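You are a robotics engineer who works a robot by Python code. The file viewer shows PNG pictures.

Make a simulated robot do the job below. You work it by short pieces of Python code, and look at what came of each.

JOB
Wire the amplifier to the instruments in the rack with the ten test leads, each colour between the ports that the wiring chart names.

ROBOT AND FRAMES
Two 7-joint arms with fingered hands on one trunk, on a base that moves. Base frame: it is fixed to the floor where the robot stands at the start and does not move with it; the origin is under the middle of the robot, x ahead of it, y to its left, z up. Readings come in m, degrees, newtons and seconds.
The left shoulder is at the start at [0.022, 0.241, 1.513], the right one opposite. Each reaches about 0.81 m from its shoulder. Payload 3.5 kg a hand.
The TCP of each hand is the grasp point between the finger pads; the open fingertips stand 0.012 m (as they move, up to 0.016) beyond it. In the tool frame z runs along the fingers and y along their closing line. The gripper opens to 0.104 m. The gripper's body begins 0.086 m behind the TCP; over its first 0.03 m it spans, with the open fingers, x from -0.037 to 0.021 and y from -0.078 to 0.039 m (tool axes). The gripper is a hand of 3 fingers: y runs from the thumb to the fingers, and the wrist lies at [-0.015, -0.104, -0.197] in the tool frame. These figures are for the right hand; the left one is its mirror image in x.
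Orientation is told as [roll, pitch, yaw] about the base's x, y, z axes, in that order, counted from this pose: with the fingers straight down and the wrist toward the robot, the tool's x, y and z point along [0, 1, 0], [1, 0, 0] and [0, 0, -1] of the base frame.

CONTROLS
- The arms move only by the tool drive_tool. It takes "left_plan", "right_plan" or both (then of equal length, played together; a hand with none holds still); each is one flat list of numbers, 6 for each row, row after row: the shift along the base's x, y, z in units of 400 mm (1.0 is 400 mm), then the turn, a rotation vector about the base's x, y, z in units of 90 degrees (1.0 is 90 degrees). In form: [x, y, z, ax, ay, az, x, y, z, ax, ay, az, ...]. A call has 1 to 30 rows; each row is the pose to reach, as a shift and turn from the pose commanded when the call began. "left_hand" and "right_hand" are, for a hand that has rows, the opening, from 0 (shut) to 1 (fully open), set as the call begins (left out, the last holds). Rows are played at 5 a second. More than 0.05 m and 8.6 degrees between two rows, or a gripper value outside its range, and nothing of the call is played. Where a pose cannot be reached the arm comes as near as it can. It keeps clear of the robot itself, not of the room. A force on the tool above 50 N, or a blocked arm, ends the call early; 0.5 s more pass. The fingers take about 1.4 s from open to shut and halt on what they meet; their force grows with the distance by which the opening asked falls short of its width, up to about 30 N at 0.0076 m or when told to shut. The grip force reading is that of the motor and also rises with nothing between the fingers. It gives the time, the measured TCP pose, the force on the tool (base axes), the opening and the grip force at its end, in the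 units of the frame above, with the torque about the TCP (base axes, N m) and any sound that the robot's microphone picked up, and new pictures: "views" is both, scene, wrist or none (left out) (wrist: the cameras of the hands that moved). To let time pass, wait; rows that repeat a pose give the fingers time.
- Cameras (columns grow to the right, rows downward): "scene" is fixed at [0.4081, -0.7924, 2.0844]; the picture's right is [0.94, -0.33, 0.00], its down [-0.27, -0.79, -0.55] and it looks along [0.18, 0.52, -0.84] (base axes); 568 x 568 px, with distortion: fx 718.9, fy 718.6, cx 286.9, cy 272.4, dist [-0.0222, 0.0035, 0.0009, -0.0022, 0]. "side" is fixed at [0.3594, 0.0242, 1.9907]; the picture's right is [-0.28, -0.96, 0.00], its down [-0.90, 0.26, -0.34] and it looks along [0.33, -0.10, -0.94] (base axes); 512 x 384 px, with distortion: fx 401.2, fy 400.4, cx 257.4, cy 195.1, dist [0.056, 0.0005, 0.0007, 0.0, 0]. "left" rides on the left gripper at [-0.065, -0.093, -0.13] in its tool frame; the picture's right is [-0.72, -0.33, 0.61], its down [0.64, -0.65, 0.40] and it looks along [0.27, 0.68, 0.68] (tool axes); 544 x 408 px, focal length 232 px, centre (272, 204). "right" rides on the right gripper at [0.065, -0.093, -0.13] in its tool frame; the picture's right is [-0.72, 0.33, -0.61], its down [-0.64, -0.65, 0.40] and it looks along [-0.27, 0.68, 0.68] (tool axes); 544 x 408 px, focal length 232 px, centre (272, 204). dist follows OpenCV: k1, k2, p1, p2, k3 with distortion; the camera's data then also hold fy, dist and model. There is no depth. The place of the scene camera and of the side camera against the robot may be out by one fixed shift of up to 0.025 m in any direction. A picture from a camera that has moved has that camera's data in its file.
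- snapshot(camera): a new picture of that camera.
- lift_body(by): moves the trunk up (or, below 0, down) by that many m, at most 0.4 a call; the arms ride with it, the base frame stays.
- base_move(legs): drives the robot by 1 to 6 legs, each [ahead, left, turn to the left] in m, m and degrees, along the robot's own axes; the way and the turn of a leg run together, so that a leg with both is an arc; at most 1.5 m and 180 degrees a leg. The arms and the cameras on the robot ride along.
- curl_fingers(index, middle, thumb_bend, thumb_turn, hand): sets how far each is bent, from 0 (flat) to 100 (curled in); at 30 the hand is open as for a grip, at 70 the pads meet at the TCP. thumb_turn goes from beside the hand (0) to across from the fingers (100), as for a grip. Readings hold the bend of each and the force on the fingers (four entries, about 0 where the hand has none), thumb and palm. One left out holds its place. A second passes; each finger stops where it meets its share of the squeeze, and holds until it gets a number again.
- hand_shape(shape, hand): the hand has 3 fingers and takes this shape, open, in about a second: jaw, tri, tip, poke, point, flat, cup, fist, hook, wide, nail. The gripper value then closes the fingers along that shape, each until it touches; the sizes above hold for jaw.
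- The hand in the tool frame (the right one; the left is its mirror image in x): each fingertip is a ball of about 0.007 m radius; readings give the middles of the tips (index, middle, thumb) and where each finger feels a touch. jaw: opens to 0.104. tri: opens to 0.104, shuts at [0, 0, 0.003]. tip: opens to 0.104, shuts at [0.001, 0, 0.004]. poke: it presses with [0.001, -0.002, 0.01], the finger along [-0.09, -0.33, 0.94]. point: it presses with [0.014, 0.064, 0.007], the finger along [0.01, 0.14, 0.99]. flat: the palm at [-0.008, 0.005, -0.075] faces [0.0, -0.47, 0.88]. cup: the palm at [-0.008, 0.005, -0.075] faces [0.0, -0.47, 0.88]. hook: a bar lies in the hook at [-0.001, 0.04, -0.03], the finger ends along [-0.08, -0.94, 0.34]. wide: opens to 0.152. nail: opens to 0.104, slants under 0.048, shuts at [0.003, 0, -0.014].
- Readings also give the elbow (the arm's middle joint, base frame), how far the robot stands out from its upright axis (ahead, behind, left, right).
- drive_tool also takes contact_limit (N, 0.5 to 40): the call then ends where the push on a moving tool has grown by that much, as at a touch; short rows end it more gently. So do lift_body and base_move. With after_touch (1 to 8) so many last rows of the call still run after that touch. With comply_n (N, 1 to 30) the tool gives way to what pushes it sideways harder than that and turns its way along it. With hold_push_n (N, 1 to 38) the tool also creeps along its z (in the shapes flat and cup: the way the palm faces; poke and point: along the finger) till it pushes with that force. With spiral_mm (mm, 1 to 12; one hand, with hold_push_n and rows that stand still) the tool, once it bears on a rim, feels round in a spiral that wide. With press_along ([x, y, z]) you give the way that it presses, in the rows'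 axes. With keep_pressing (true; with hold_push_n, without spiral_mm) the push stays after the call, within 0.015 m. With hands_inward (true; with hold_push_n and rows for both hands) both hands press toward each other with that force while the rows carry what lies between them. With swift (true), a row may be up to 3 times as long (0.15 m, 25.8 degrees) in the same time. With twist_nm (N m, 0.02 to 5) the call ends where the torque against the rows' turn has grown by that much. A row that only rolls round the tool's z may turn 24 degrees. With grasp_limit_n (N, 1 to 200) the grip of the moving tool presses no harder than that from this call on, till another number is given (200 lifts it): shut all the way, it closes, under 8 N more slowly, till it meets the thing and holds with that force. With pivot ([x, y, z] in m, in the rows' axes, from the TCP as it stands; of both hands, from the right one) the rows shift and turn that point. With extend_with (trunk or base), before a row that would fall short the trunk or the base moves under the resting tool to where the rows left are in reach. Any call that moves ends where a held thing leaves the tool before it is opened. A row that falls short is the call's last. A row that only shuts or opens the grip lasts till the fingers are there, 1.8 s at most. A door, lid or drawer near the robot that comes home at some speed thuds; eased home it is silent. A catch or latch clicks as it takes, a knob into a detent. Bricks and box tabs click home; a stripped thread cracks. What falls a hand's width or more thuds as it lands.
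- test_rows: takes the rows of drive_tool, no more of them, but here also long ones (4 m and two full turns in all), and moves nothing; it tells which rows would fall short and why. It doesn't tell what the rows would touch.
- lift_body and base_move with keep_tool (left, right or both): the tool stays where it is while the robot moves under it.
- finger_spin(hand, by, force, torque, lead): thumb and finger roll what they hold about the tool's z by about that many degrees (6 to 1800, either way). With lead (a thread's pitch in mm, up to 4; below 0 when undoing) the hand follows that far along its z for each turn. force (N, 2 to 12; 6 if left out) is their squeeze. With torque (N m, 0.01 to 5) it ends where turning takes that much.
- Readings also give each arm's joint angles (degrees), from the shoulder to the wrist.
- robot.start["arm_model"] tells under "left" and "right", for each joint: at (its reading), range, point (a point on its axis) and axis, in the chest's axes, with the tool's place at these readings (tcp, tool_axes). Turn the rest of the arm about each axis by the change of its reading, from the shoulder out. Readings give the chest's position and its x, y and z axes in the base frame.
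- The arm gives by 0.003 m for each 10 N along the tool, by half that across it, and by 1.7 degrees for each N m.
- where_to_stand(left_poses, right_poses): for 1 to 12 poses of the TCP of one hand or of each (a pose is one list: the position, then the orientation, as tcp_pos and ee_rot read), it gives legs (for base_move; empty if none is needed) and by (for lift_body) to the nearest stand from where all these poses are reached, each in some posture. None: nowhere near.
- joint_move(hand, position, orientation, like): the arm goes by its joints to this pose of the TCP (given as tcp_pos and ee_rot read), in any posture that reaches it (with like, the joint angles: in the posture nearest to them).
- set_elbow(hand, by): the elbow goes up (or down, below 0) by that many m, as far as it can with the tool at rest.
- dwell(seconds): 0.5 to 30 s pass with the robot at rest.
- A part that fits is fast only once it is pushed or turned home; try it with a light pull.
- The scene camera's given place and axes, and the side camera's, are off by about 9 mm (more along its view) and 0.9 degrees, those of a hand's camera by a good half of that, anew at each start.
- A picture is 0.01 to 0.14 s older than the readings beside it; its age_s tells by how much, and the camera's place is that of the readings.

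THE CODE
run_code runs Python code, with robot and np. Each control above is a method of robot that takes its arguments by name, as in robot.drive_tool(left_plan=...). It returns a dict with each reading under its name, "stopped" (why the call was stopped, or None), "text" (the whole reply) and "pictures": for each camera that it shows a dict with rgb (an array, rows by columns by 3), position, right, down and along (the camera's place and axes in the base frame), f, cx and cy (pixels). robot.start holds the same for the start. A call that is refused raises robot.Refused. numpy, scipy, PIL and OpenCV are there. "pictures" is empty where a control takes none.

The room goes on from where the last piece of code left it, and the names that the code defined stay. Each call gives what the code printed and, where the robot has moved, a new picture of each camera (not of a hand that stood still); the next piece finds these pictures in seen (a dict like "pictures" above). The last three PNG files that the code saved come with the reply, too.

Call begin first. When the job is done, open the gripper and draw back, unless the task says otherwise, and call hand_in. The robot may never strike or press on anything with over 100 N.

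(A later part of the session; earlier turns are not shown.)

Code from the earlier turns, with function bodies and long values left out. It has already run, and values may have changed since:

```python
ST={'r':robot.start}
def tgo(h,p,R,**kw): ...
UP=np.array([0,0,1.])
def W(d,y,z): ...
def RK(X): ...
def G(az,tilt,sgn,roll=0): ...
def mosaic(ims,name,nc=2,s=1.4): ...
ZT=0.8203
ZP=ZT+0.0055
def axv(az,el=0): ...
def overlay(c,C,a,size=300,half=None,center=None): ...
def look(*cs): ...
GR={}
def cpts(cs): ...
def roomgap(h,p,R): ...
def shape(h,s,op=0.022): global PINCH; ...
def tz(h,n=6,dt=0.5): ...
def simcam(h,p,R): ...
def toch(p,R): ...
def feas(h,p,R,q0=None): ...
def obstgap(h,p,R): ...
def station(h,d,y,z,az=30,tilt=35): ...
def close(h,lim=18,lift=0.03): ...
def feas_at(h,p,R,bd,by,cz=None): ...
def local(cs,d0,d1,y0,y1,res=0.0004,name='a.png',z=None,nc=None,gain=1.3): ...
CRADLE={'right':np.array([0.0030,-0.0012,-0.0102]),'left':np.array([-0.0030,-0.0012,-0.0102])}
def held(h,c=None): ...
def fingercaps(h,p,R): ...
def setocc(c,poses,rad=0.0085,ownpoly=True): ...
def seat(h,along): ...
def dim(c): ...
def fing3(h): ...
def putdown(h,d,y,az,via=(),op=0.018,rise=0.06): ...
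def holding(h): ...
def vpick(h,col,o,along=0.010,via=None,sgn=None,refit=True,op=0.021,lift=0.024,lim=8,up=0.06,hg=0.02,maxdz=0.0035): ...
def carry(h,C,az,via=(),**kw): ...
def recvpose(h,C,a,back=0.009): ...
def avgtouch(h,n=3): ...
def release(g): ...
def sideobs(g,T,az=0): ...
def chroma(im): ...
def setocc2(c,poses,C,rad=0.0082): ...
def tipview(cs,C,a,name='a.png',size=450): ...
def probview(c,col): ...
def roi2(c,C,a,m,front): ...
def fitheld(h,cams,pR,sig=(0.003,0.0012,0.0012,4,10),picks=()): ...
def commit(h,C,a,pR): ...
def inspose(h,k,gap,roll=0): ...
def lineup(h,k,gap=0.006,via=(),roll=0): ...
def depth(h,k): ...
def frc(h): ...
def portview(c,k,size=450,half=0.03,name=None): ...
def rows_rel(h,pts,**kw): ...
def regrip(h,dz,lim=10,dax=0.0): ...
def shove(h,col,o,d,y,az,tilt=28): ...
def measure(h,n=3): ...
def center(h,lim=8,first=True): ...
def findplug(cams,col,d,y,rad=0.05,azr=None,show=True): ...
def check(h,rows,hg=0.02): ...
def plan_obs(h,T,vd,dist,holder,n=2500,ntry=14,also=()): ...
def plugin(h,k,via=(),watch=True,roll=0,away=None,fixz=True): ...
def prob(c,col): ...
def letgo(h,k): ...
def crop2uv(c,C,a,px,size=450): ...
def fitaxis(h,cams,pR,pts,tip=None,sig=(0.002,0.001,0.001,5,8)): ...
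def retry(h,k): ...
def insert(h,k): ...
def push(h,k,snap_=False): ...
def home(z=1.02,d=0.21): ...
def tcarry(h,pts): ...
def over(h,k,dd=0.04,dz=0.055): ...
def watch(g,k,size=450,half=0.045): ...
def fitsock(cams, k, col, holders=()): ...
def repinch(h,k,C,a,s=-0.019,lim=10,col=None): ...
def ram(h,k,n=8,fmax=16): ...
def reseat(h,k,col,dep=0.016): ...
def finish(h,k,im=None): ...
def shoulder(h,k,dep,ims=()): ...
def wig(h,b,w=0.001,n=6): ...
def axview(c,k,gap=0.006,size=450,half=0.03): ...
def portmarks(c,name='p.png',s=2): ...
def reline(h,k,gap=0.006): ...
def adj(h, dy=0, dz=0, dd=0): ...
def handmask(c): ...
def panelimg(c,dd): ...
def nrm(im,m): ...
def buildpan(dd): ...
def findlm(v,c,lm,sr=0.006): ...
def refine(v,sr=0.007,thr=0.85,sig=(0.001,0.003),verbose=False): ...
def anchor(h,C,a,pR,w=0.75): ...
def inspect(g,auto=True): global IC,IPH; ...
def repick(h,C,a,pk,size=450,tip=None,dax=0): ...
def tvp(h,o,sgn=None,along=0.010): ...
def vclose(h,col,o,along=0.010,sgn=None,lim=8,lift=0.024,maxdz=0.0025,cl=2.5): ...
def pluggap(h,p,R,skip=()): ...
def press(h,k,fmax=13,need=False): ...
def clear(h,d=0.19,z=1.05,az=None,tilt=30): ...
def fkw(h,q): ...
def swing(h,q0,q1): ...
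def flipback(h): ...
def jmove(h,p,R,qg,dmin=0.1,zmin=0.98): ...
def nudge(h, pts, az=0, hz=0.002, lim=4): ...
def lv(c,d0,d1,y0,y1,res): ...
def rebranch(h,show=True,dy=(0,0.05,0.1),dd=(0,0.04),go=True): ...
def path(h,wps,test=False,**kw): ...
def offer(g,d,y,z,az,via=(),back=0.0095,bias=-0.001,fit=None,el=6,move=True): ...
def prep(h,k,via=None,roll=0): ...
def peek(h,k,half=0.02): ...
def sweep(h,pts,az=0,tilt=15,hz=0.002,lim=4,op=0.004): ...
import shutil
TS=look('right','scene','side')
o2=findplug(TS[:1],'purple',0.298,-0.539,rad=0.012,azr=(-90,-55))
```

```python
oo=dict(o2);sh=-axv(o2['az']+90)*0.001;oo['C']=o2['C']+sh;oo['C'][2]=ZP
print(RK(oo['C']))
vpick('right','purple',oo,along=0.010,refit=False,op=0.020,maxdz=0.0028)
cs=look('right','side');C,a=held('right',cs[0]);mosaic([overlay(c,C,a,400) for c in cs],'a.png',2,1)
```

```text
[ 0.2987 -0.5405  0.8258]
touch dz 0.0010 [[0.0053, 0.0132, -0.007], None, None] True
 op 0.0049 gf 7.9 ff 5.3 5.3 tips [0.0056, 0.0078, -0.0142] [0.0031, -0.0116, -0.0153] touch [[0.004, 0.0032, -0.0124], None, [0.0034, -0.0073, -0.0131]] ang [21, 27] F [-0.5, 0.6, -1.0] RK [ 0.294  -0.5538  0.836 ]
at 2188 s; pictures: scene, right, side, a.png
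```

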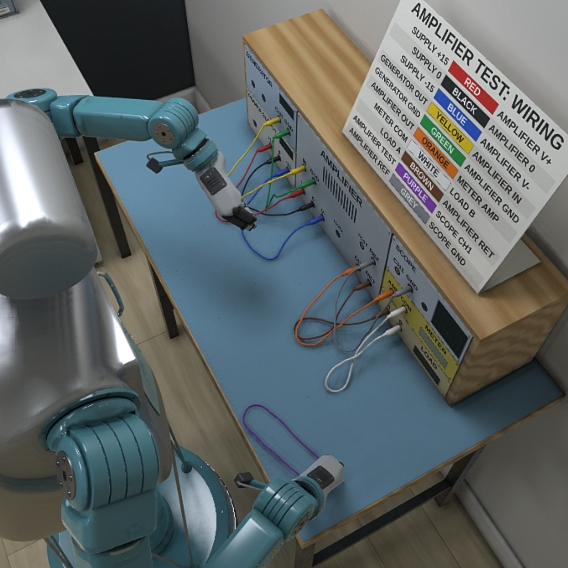

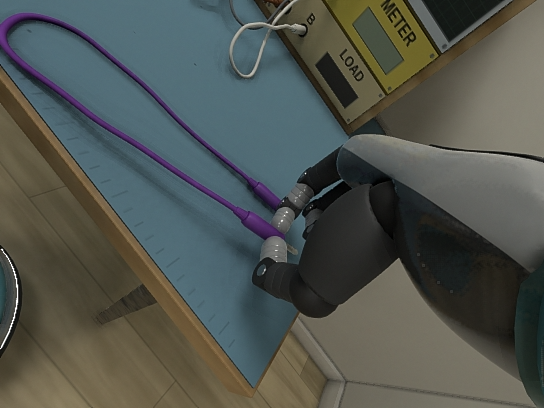

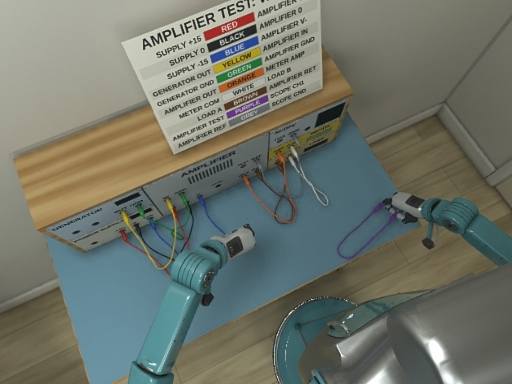

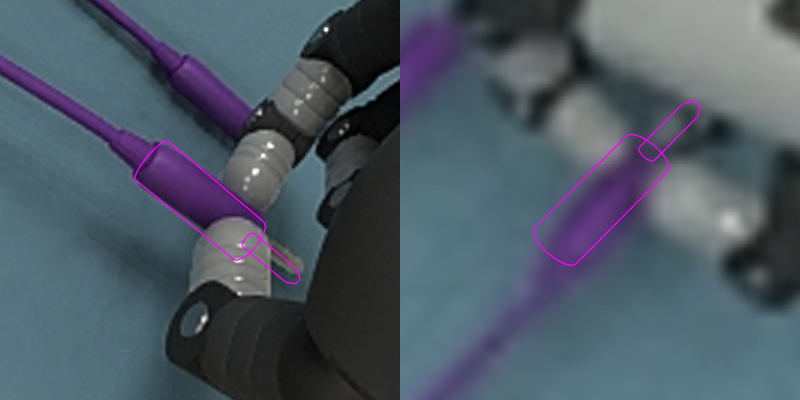

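```python
tgo('left',W(0.25,-0.33+0.19,1.04),G(-15,45,-1))
pts=[(W(0.25,-0.54,0.90),-65),(W(0.17,-0.47,0.95),-40)]
print(tcarry('right',pts+[(W(0.16,-0.34,0.985),-20)]))
carry('right',W(0.16,-0.34,0.985),-20,via=pts,step=0.02)
cs=look('right','left','scene');C,a=held('right',cs[0]);mosaic([overlay(c,C,a,400) for c in cs],'a.png',3,1)
```

```text
every row is in reach
right fingertips at the last pose, as now bent (base frame): [[0.691, -0.216, 0.99], [0.703, -0.228, 1.033], [0.69, -0.236, 0.991]]
 op 0.004 gf 7.9 ff 6.4 6.4 tips [0.004, 0.0075, -0.0126] [0.0026, -0.0109, -0.0148] touch [[0.0031, 0.0032, -0.0108], None, [0.0026, -0.0065, -0.0138]] ang [23, 13] F [-0.3, -0.1, -0.1] RK [ 0.1465 -0.3433  0.9735]
at 2194 s; pictures: scene, right, left, side, a.png
```

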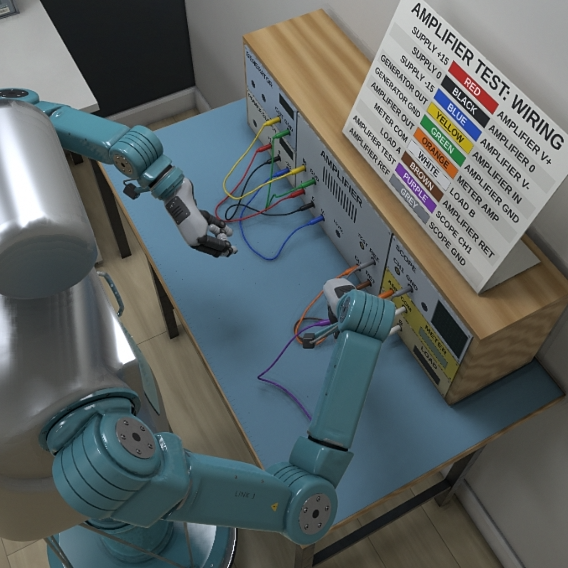

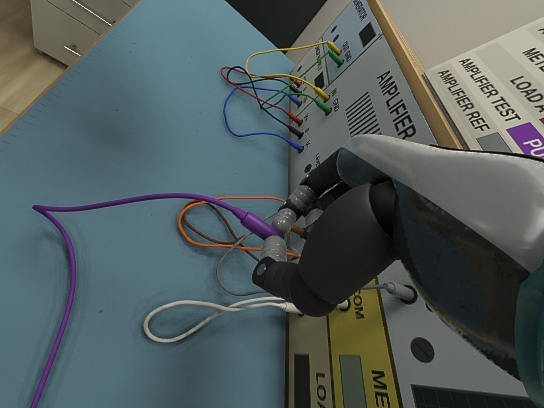

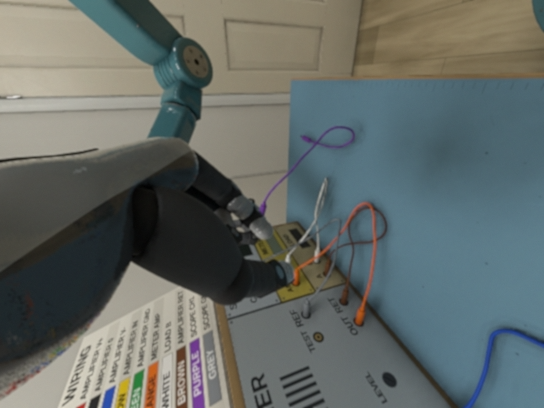

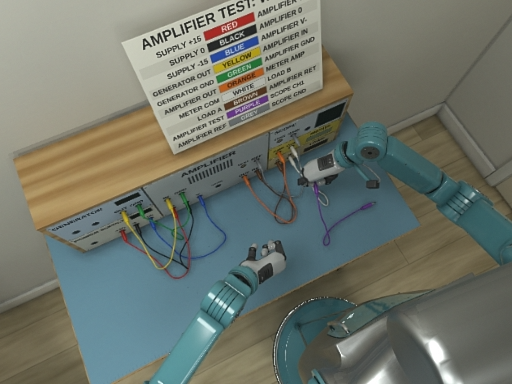

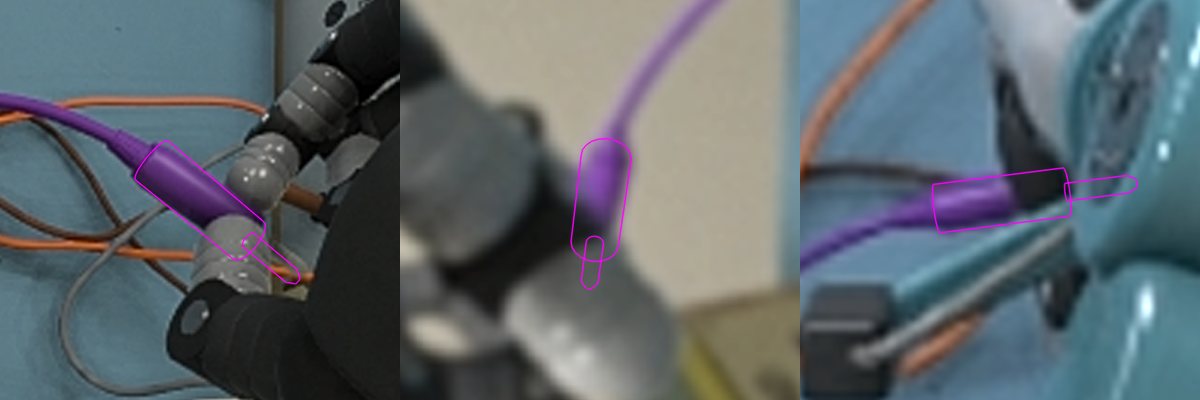

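```python
offer('right',0.16,-0.34,0.985,-20,el=8,move=False)
C,a=inspect('right')
```

```text
held fit [0.1 0.3 0.4 0.5 7.9] [('right', 0.012), ('left', 0.05)] tip [ 0.13   -0.3504  0.9893] az -19.6 el 7.9
 off 2.2 6.3; off -2.2 4.1; off -0.9 9.0; off -0.9 7.9; off -0.9 4.6; off -0.1 7.8;
 op 0.0067 gf 7.7 ff 6.9 6.9 tips [-0.0014, 0.0109, 0.0034] [-0.0013, -0.0101, 0.0009] touch [[-0.0006, 0.0065, 0.0035], None, [-0.0013, -0.0049, 0.004]] ang [1, 31] F [-0.8, 0.0, -0.3] RK [ 0.1703 -0.3352  0.9803]  
 op 0.0067 gf 7.9 ff 6.9 6.8 tips [-0.0014, 0.0109, 0.0034] [-0.0013, -0.0101, 0.0009] touch [[-0.001, 0.0057, 0.0033], None, [-0.0022, -0.0051, 0.0037]] ang [-1, 29] F [-0.4, -0.5, 0.0] RK [ 0.1702 -0.3352  0.9802]  
 off -1.0 6.9;landmarks 7 13 5
held fit [-0.5 -0.7 -1.8 -4.9 -9.6] [('right', 0.014), ('right', 0.02)] tip [ 0.1314 -0.345   0.9907] az -14.5 el 17.6
anchor shift mm [-0.9 -1.6]
at 2235 s; pictures: scene, right, left, side, o.png, a.png
```

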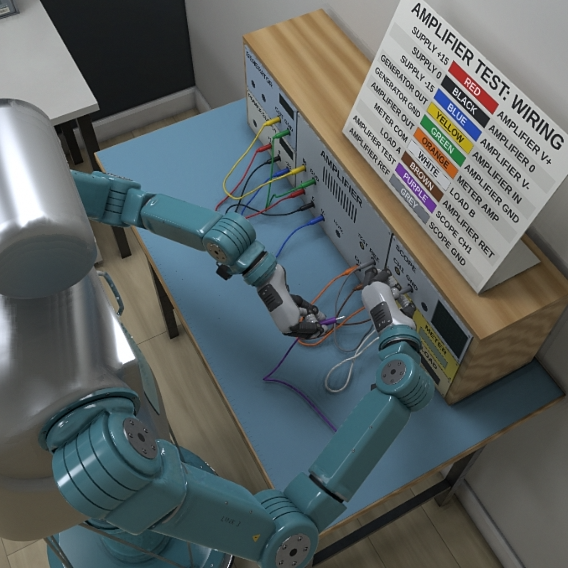

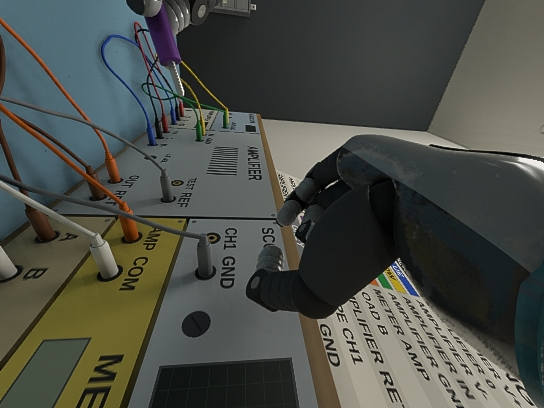

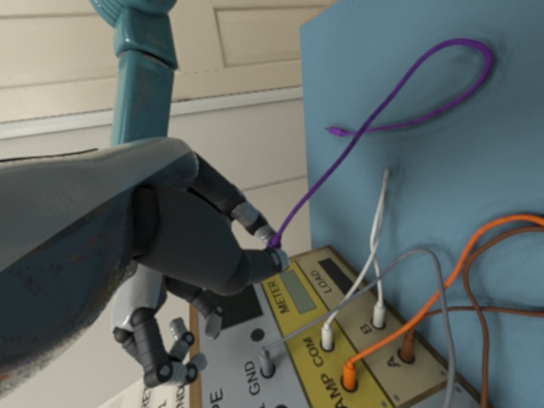

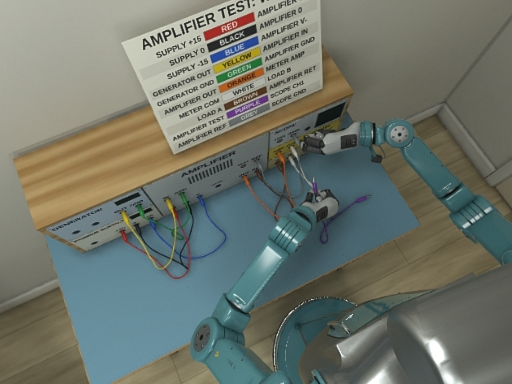

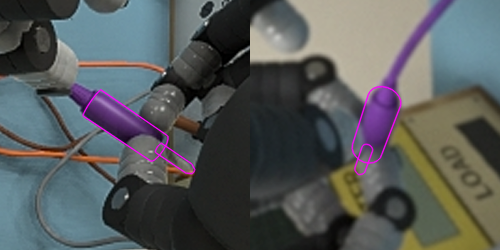

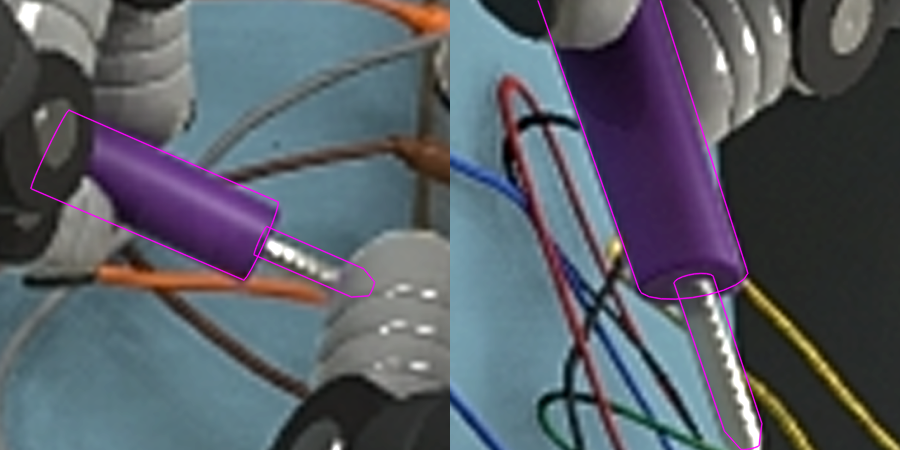

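```python
GR['left']['C']=GR['left']['C']+GR['left']['a']*0.0007
k='CH1';pi=inspose('left',k,0.006);print(path('left',over('left',k,0.05,0.01)+[pi,inspose('left',k,-0.012)],test=True)['text'])
print(RK(pi[0]),RK(pi[0]+pi[1][:,2])-RK(pi[0]))
prep('left',k,via=over('left',k,0.05,0.01))
```

```text
every row is in reach
left fingertips at the last pose, as now bent (base frame): [[0.808, -0.182, 0.999], [0.781, -0.172, 1.057], [0.805, -0.163, 1.0]]
[ 0.0476 -0.3128  1.0018] [-0.5369 -0.0456 -0.8424]
plug gaps [('SG', 0.013), ('MA', 0.059), ('MC', 0.066)]
corr [ 0.0002 -0.0005 -0.0009]
 op 0.0063 gf 7.8 ff 6.7 6.8 tips [-0.0014, 0.0109, 0.0034] [-0.0007, -0.0099, 0.0029] touch [[-0.0012, 0.0055, 0.003], None, [-0.0004, -0.0056, 0.004]] ang [-4, 14] F [0.1, -0.8, -0.9] RK [ 0.0468 -0.3129  1.0015]  
tip - port [ 0.0059  0.     -0.0001]
landmarks [8, 4, 6]
at 2241 s; pictures: scene, right, left, side, a.png
```

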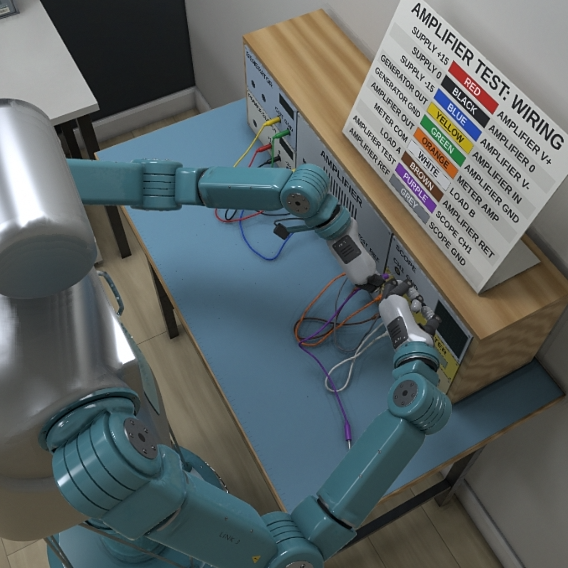

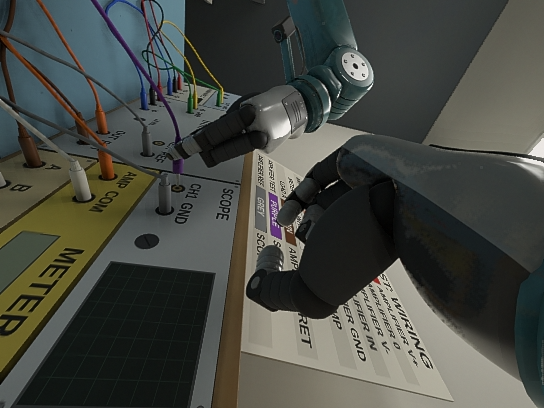

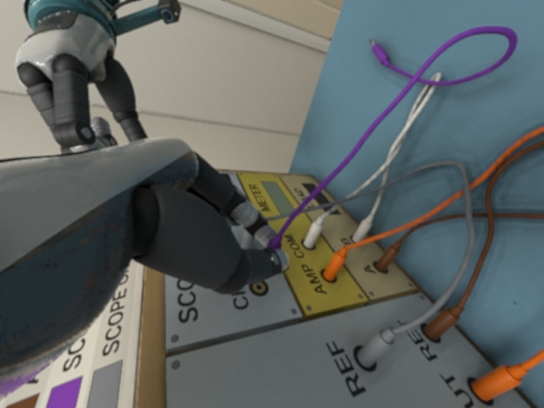

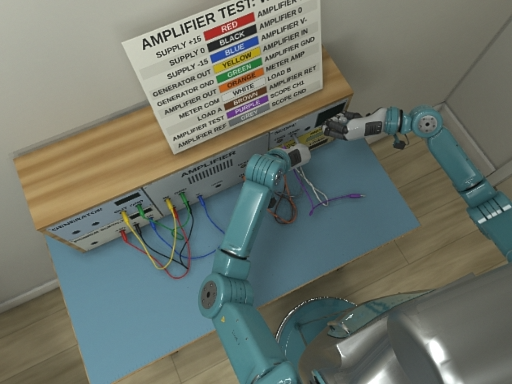

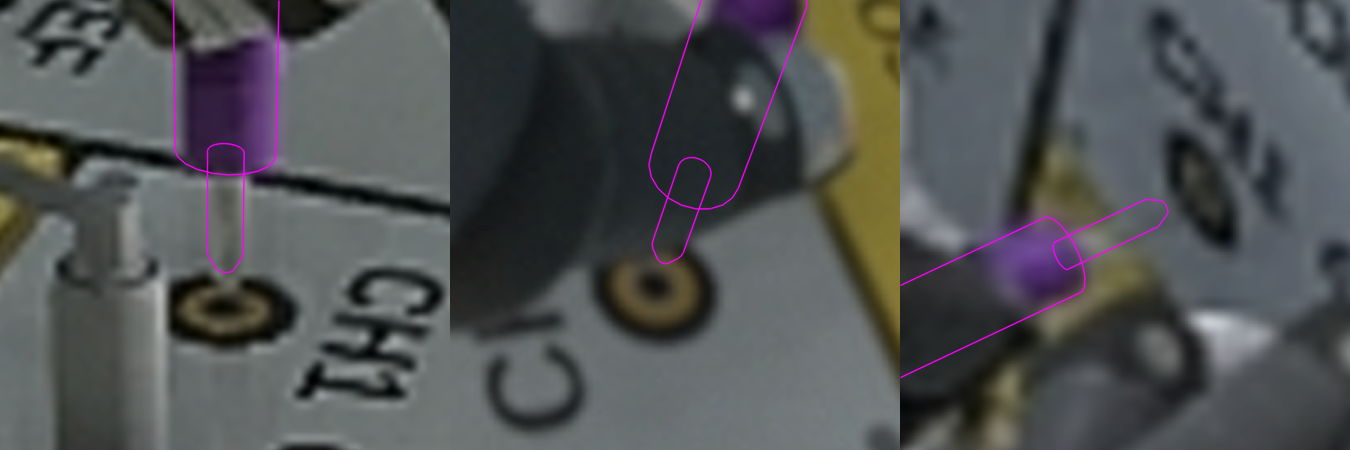

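```python
adj('left',0,0.0003,-0.001)
finish('left','CH1')
```

```text
first touch [-0.0084 -0.0009  0.0006] [-0.6  0.4  0.2] 
nudge [-0.0089  0.0003  0.0008] [2.5 1.  0.2] [-16, 6] 
 op 0.0002 gf 5.2 ff 0.9 1.1 tips [-0.0023, 0.004, 0.0049] [0.0006, -0.0081, 0.0037] touch [[0.0019, 0.0045, 0.0077], None, [0.0031, -0.0039, 0.0081]] ang [80, 46] F [-1.02, -0.18, 0.02] RK [ 0.0461 -0.3132  1.001 ]  
  press [-0.0104 -0.0005  0.002 ] [ 2.8 -1.7  0.9] 0.0 0.0 
  press [-0.0117 -0.0009  0.0013] [ 9.  -0.1  1.2] 0.1 10.6 
  press [-0.0123 -0.0009  0.003 ] [10.4 -0.6  1.4] 0.1 11.9 
  press [-0.0159 -0.0024 -0.0002] [10.7 -0.3  2.5] 0.0 0.0 snap
  press [-0.0157 -0.0011  0.0013] [12.7 -1.9  2.4] 0.0 0.1 
  press [-0.016  -0.0015  0.0016] [17.  -0.6  2.8] 0.1 0.1 
SNAP
at 2277 s; pictures: scene, left, side, b.png
```

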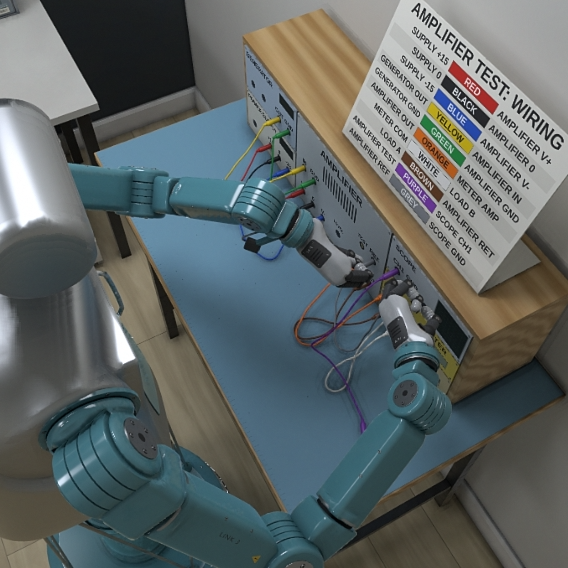

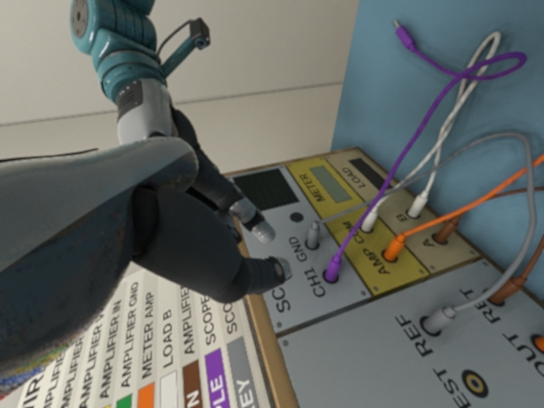

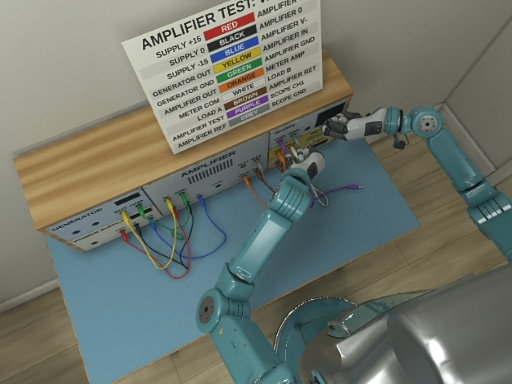

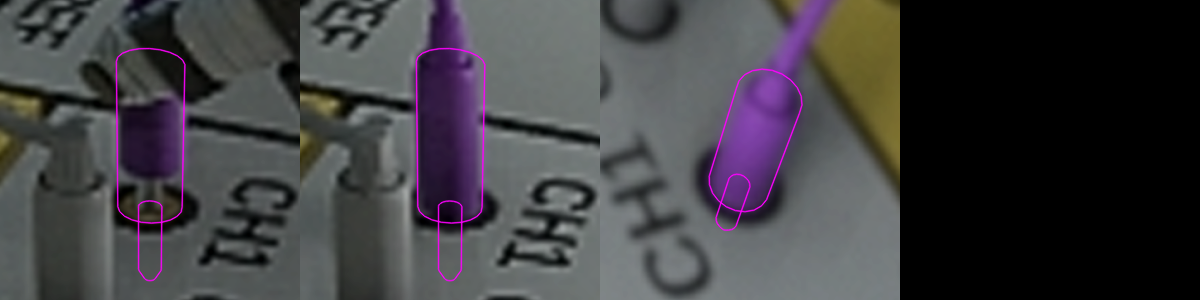

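```python
clear('left',z=1.02); clear('right',d=0.22,z=1.02)
tgo('right',W(0.18,-0.53,0.95),G(-85,0,1))
TS=look('right','scene','side')
o=findplug(TS[:1],'purple',0.19,-0.50,rad=0.05,azr=(-140,-60))
local([TS[0],TS[2]],0.04,0.32,-0.26,-0.60,0.0005)
```

```text
purple 0.95 d 0.1620 y -0.4935 z 0.8262 az -115.2 el -0.3 [('right', 0.89)]
at 2284 s; pictures: scene, right, left, side, f.png, a.png
```

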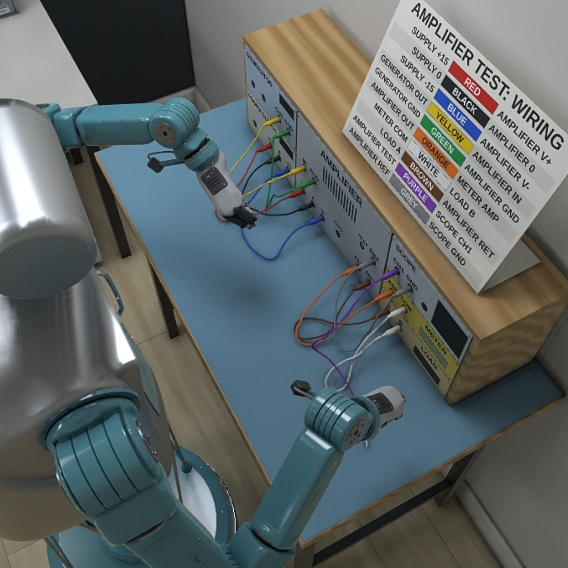

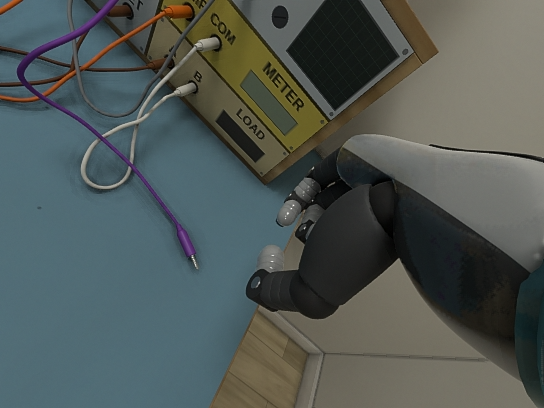

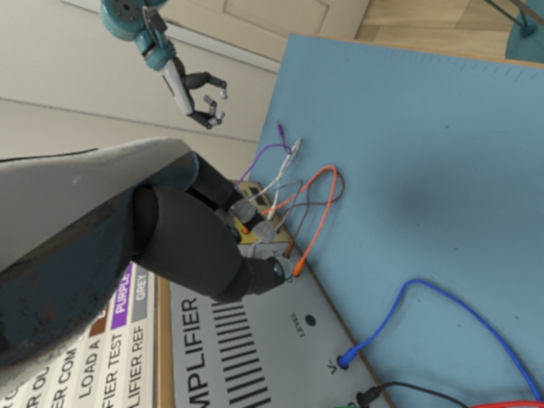

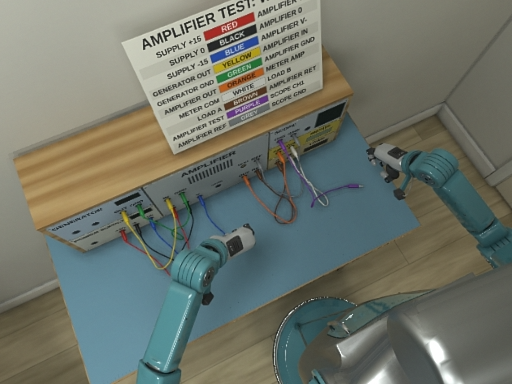

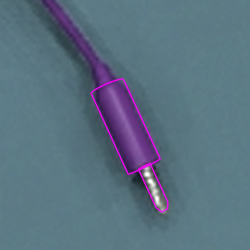

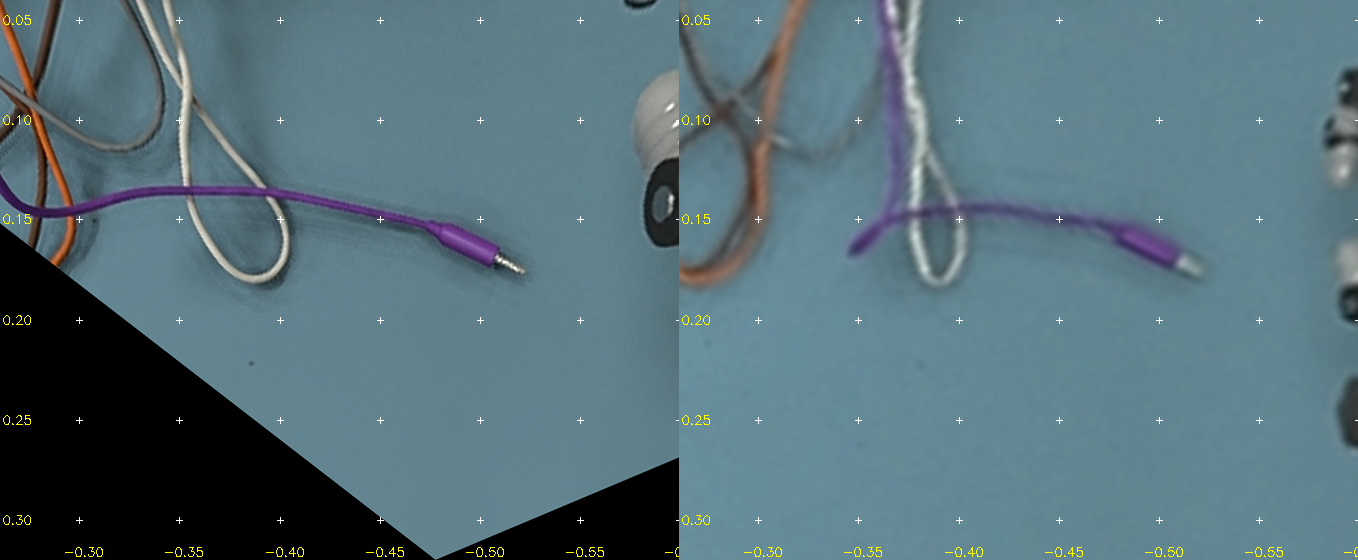

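```python
R=G(o['az'],0,1);P=o['C']+0.01*axv(o['az']);P[2]=ZT+0.0035;p=P-R@CRADLE['right']
print(path('right',[(p+UP*0.06,R),(p,R)],test=True)['text'])
print(ST['r']['right_joint angles'])
print([ (j['range']) for j in robot.start['arm_model']['right']['joints']] if 'joints' in robot.start['arm_model']['right'] else robot.start['arm_model']['right'].keys())
```

```text
every row is in reach
right fingertips at the last pose, as now bent (base frame): [[0.722, -0.39, 0.828], [0.697, -0.395, 0.861], [0.686, -0.38, 0.828]]
[11.7, 27.3, -9.8, 124.8, 21.0, -88.4, 18.5]
dict_keys(['at', 'range', 'point', 'axis', 'slides', 'tcp', 'tool_axes'])
at 2284 s; pictures: scene, side
```

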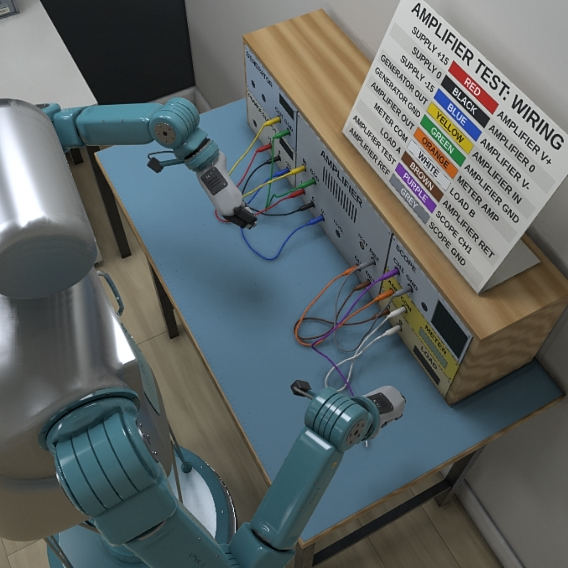

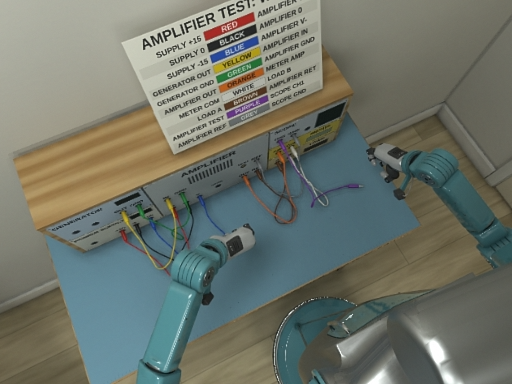

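```python
vpick('right','purple',o,along=0.010,refit=True)
cs=look('right','side');C,a=held('right',cs[0]);mosaic([overlay(c,C,a,400) for c in cs],'a.png',2,1)
pts=[(W(0.19,-0.50,0.90),-90),(W(0.20,-0.44,0.96),-50),(W(0.19,-0.33,0.98),-25)]
print(tcarry('right',pts+[(W(0.17,-0.24,0.975),-20)]))
```

```text
d 0.1610 y -0.4938 z 0.8258 az -115.5 el 0.1 [('right', 0.89)]
touch dz 0.0015 [[0.0056, 0.0142, -0.0067], None, None] True
 op 0.0054 gf 7.8 ff 6.0 5.7 tips [0.0031, 0.0083, -0.014] [0.0025, -0.012, -0.0153] touch [[0.0029, 0.003, -0.0136], None, [0.002, -0.0065, -0.0138]] ang [4, 15] F [0.1, -0.1, -0.1] RK [ 0.165  -0.5069  0.8349]  
every row is in reach
right fingertips at the last pose, as now bent (base frame): [[0.664, -0.119, 0.98], [0.675, -0.132, 1.025], [0.663, -0.139, 0.981]]
at 2293 s; pictures: scene, right, side, a.png
```

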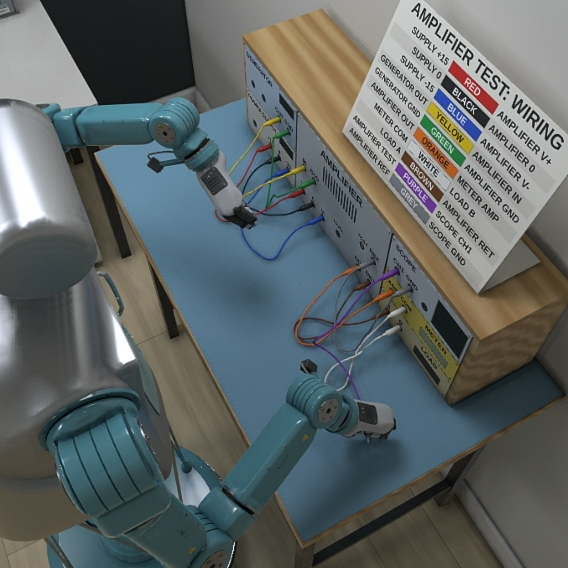

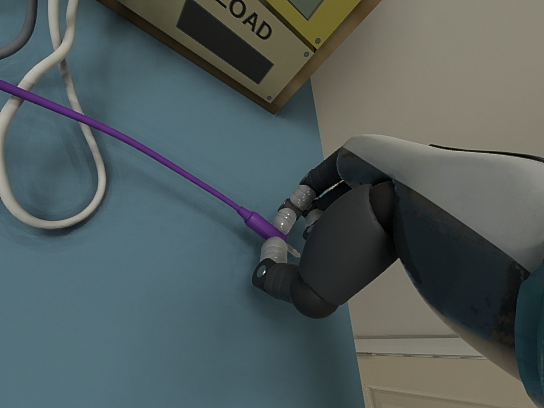

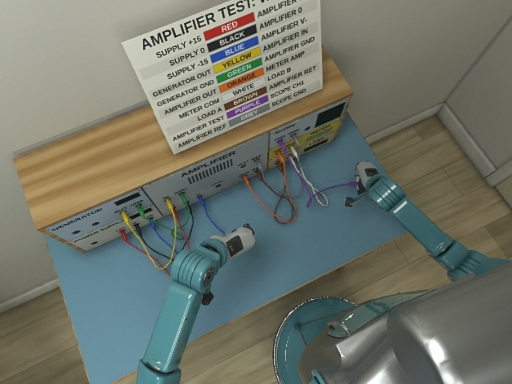

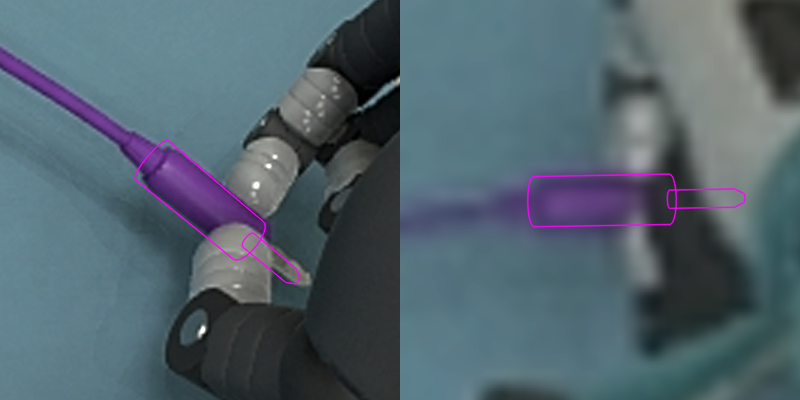

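```python
tgo('left',W(0.25,-0.24+0.19,1.04),G(-15,45,-1))
carry('right',W(0.17,-0.24,0.98),-20,via=pts,step=0.02)
cs=look('right','left','scene');C,a=held('right',cs[0]);mosaic([overlay(c,C,a,400) for c in cs],'a.png',3,1)
```

```text
op 0.0053 gf 7.8 ff 5.8 5.5 tips [0.0031, 0.0083, -0.014] [0.0011, -0.0118, -0.0153] touch [[0.0031, 0.0028, -0.0128], None, [0.0015, -0.0071, -0.0125]] ang [12, 31] F [0.0, 0.0, -1.2] RK [ 0.1556 -0.2428  0.9689]
at 2299 s; pictures: scene, right, left, side, a.png
```

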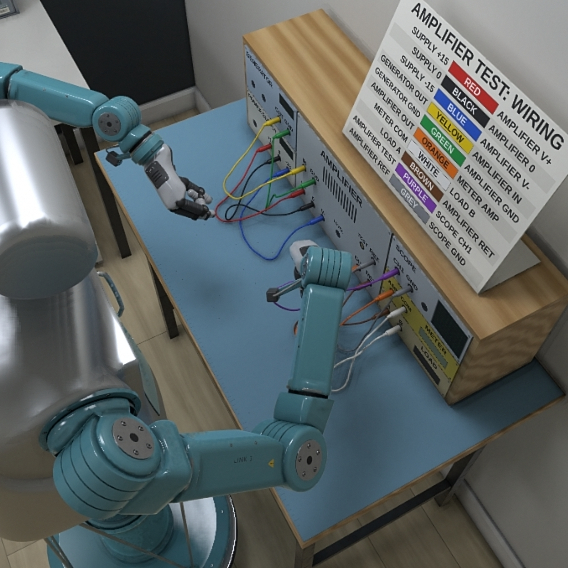

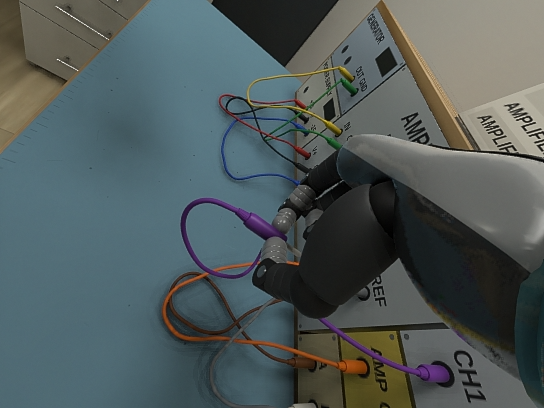

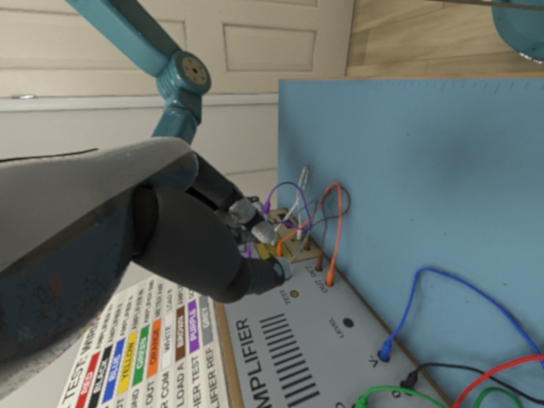

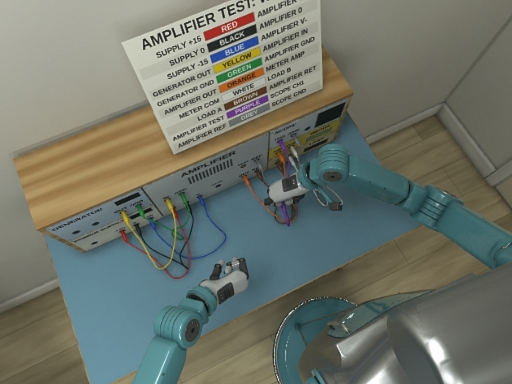

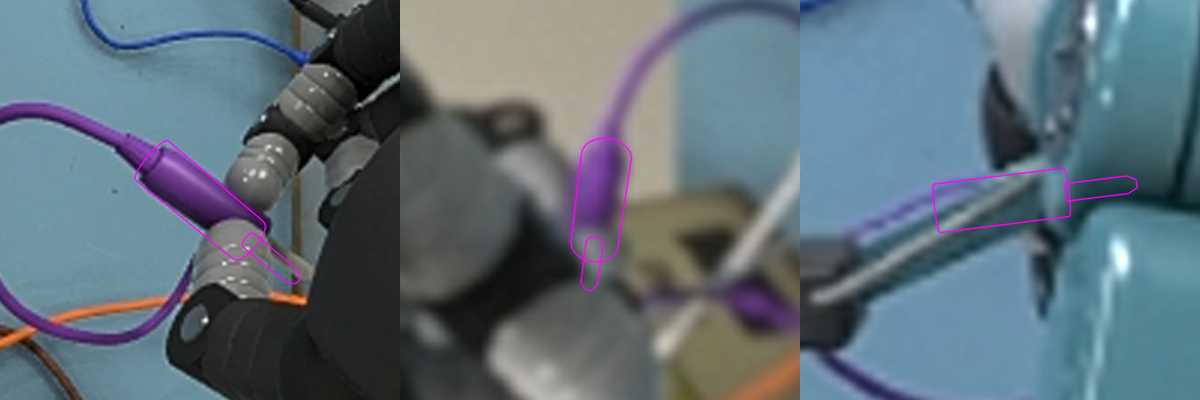

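```python
offer('right',0.17,-0.24,0.98,-20,el=6,move=False)
C,a=inspect('right')
```

```text
held fit [ 1.4  0.9 -0.   1.1  6.4] [('right', 0.019), ('left', 0.059)] tip [ 0.1378 -0.2499  0.9841] az -18.7 el 6.1
 off -0.1 8.3;
 op 0.0033 gf 7.7 ff 7.8 8.0 tips [-0.0016, 0.0087, 0.0043] [-0.0009, -0.0125, 0.0031] touch [[-0.0012, 0.0035, 0.0039], None, [-0.0006, -0.0059, 0.0048]] ang [-4, 14] F [0.1, -0.1, -0.7] RK [ 0.1782 -0.2363  0.9822]  
 op 0.0061 gf 7.8 ff 7.4 7.4 tips [-0.0005, 0.0081, 0.0046] [-0.0005, -0.0119, 0.0023] touch [[-0.0011, 0.004, 0.0032], None, [-0.0001, -0.0063, 0.0034]] ang [-19, 11] F [1.1, -0.6, 0.5] RK [ 0.1782 -0.2363  0.9822]  
 off -0.2 7.5;landmarks 3 8 6
held fit [-1.5  0.8 -1.5 -0.9  0.7] [('right', 0.054), ('right', 0.013)] tip [ 0.1399 -0.2479  0.9837] az -17.8 el 5.4
anchor shift mm [ 0.7 -1.5]
at 2312 s; pictures: scene, right, left, side, o.png, a.png
```

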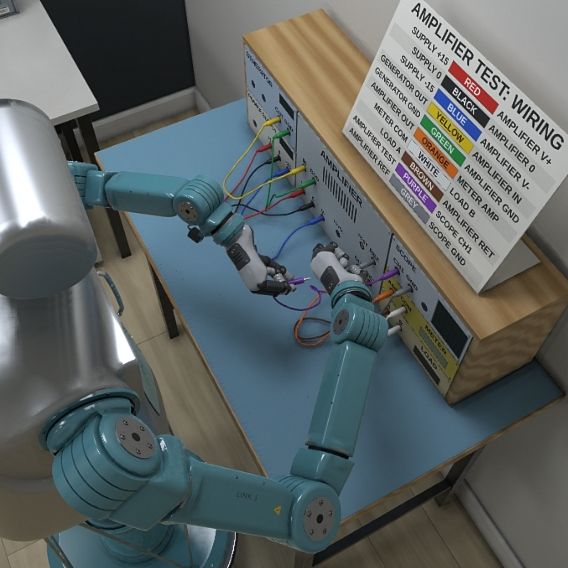

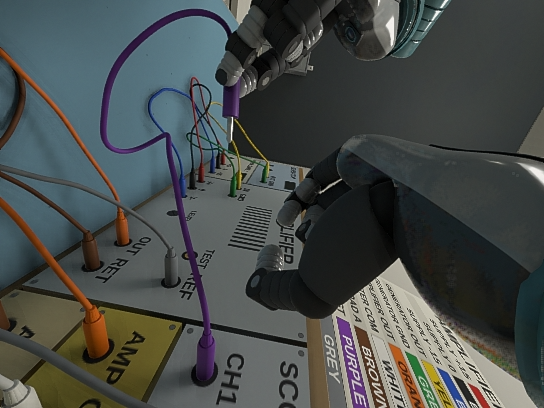

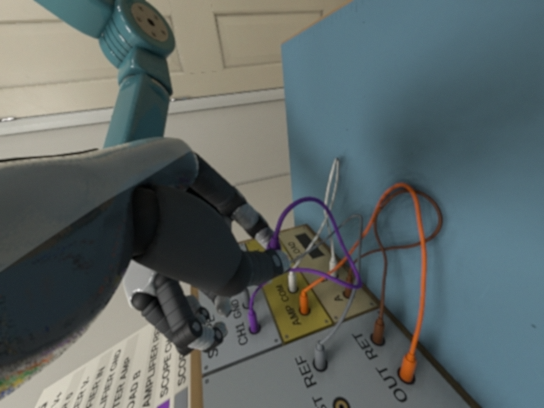

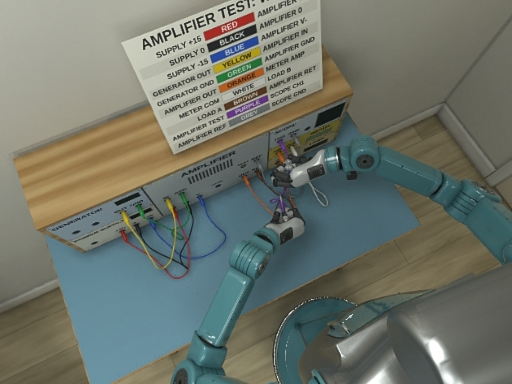

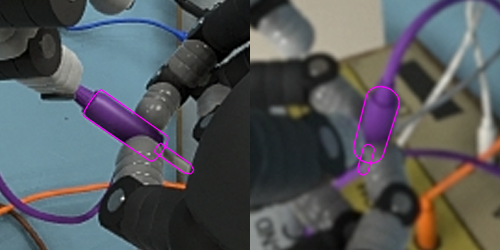

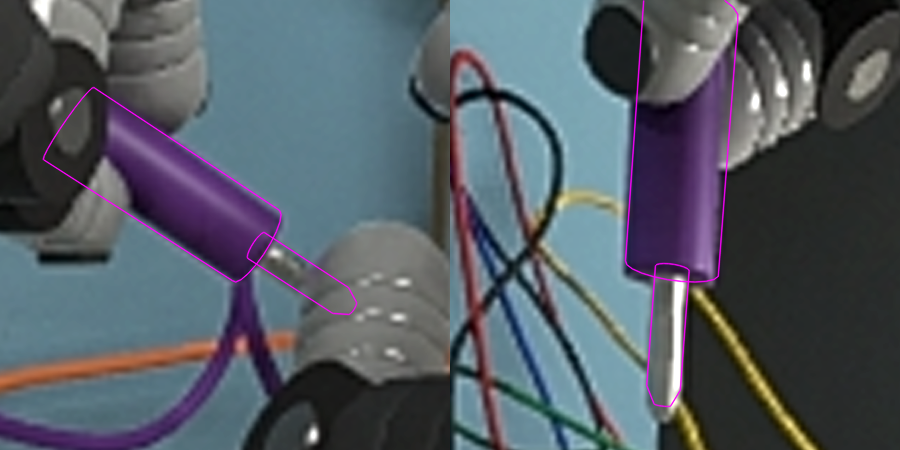

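```python
GR['left']['C']=GR['left']['C']+GR['left']['a']*0.001
k='TEST';via=over('left',k,0.09,0.03)+over('left',k,0.05,0.01);pi=inspose('left',k,0.006);print(path('left',via+[pi,inspose('left',k,-0.012)],test=True)['text'])
prep('left',k,via=via)
```

```text
every row is in reach
left fingertips at the last pose, as now bent (base frame): [[0.788, -0.071, 0.938], [0.75, -0.066, 0.989], [0.783, -0.051, 0.939]]
plug gaps [('REF', 0.01), ('CH1', 0.058), ('OUT', 0.062)]
corr [-0.0018 -0.001   0.0018]
 op 0.0061 gf 8.9 ff 8.1 8.1 tips [-0.001, 0.0094, 0.0039] [-0.0008, -0.0109, 0.0012] touch [[-0.0014, 0.0034, 0.0042], None, [-0.0008, -0.0067, 0.003]] ang [3, 23] F [0.0, -0.1, -0.1] RK [ 0.0467 -0.2022  0.9431]  
tip - port [0.0057 0.0001 0.0008]
landmarks [9, 5, 11]
at 2316 s; pictures: scene, right, left, side, a.png
```

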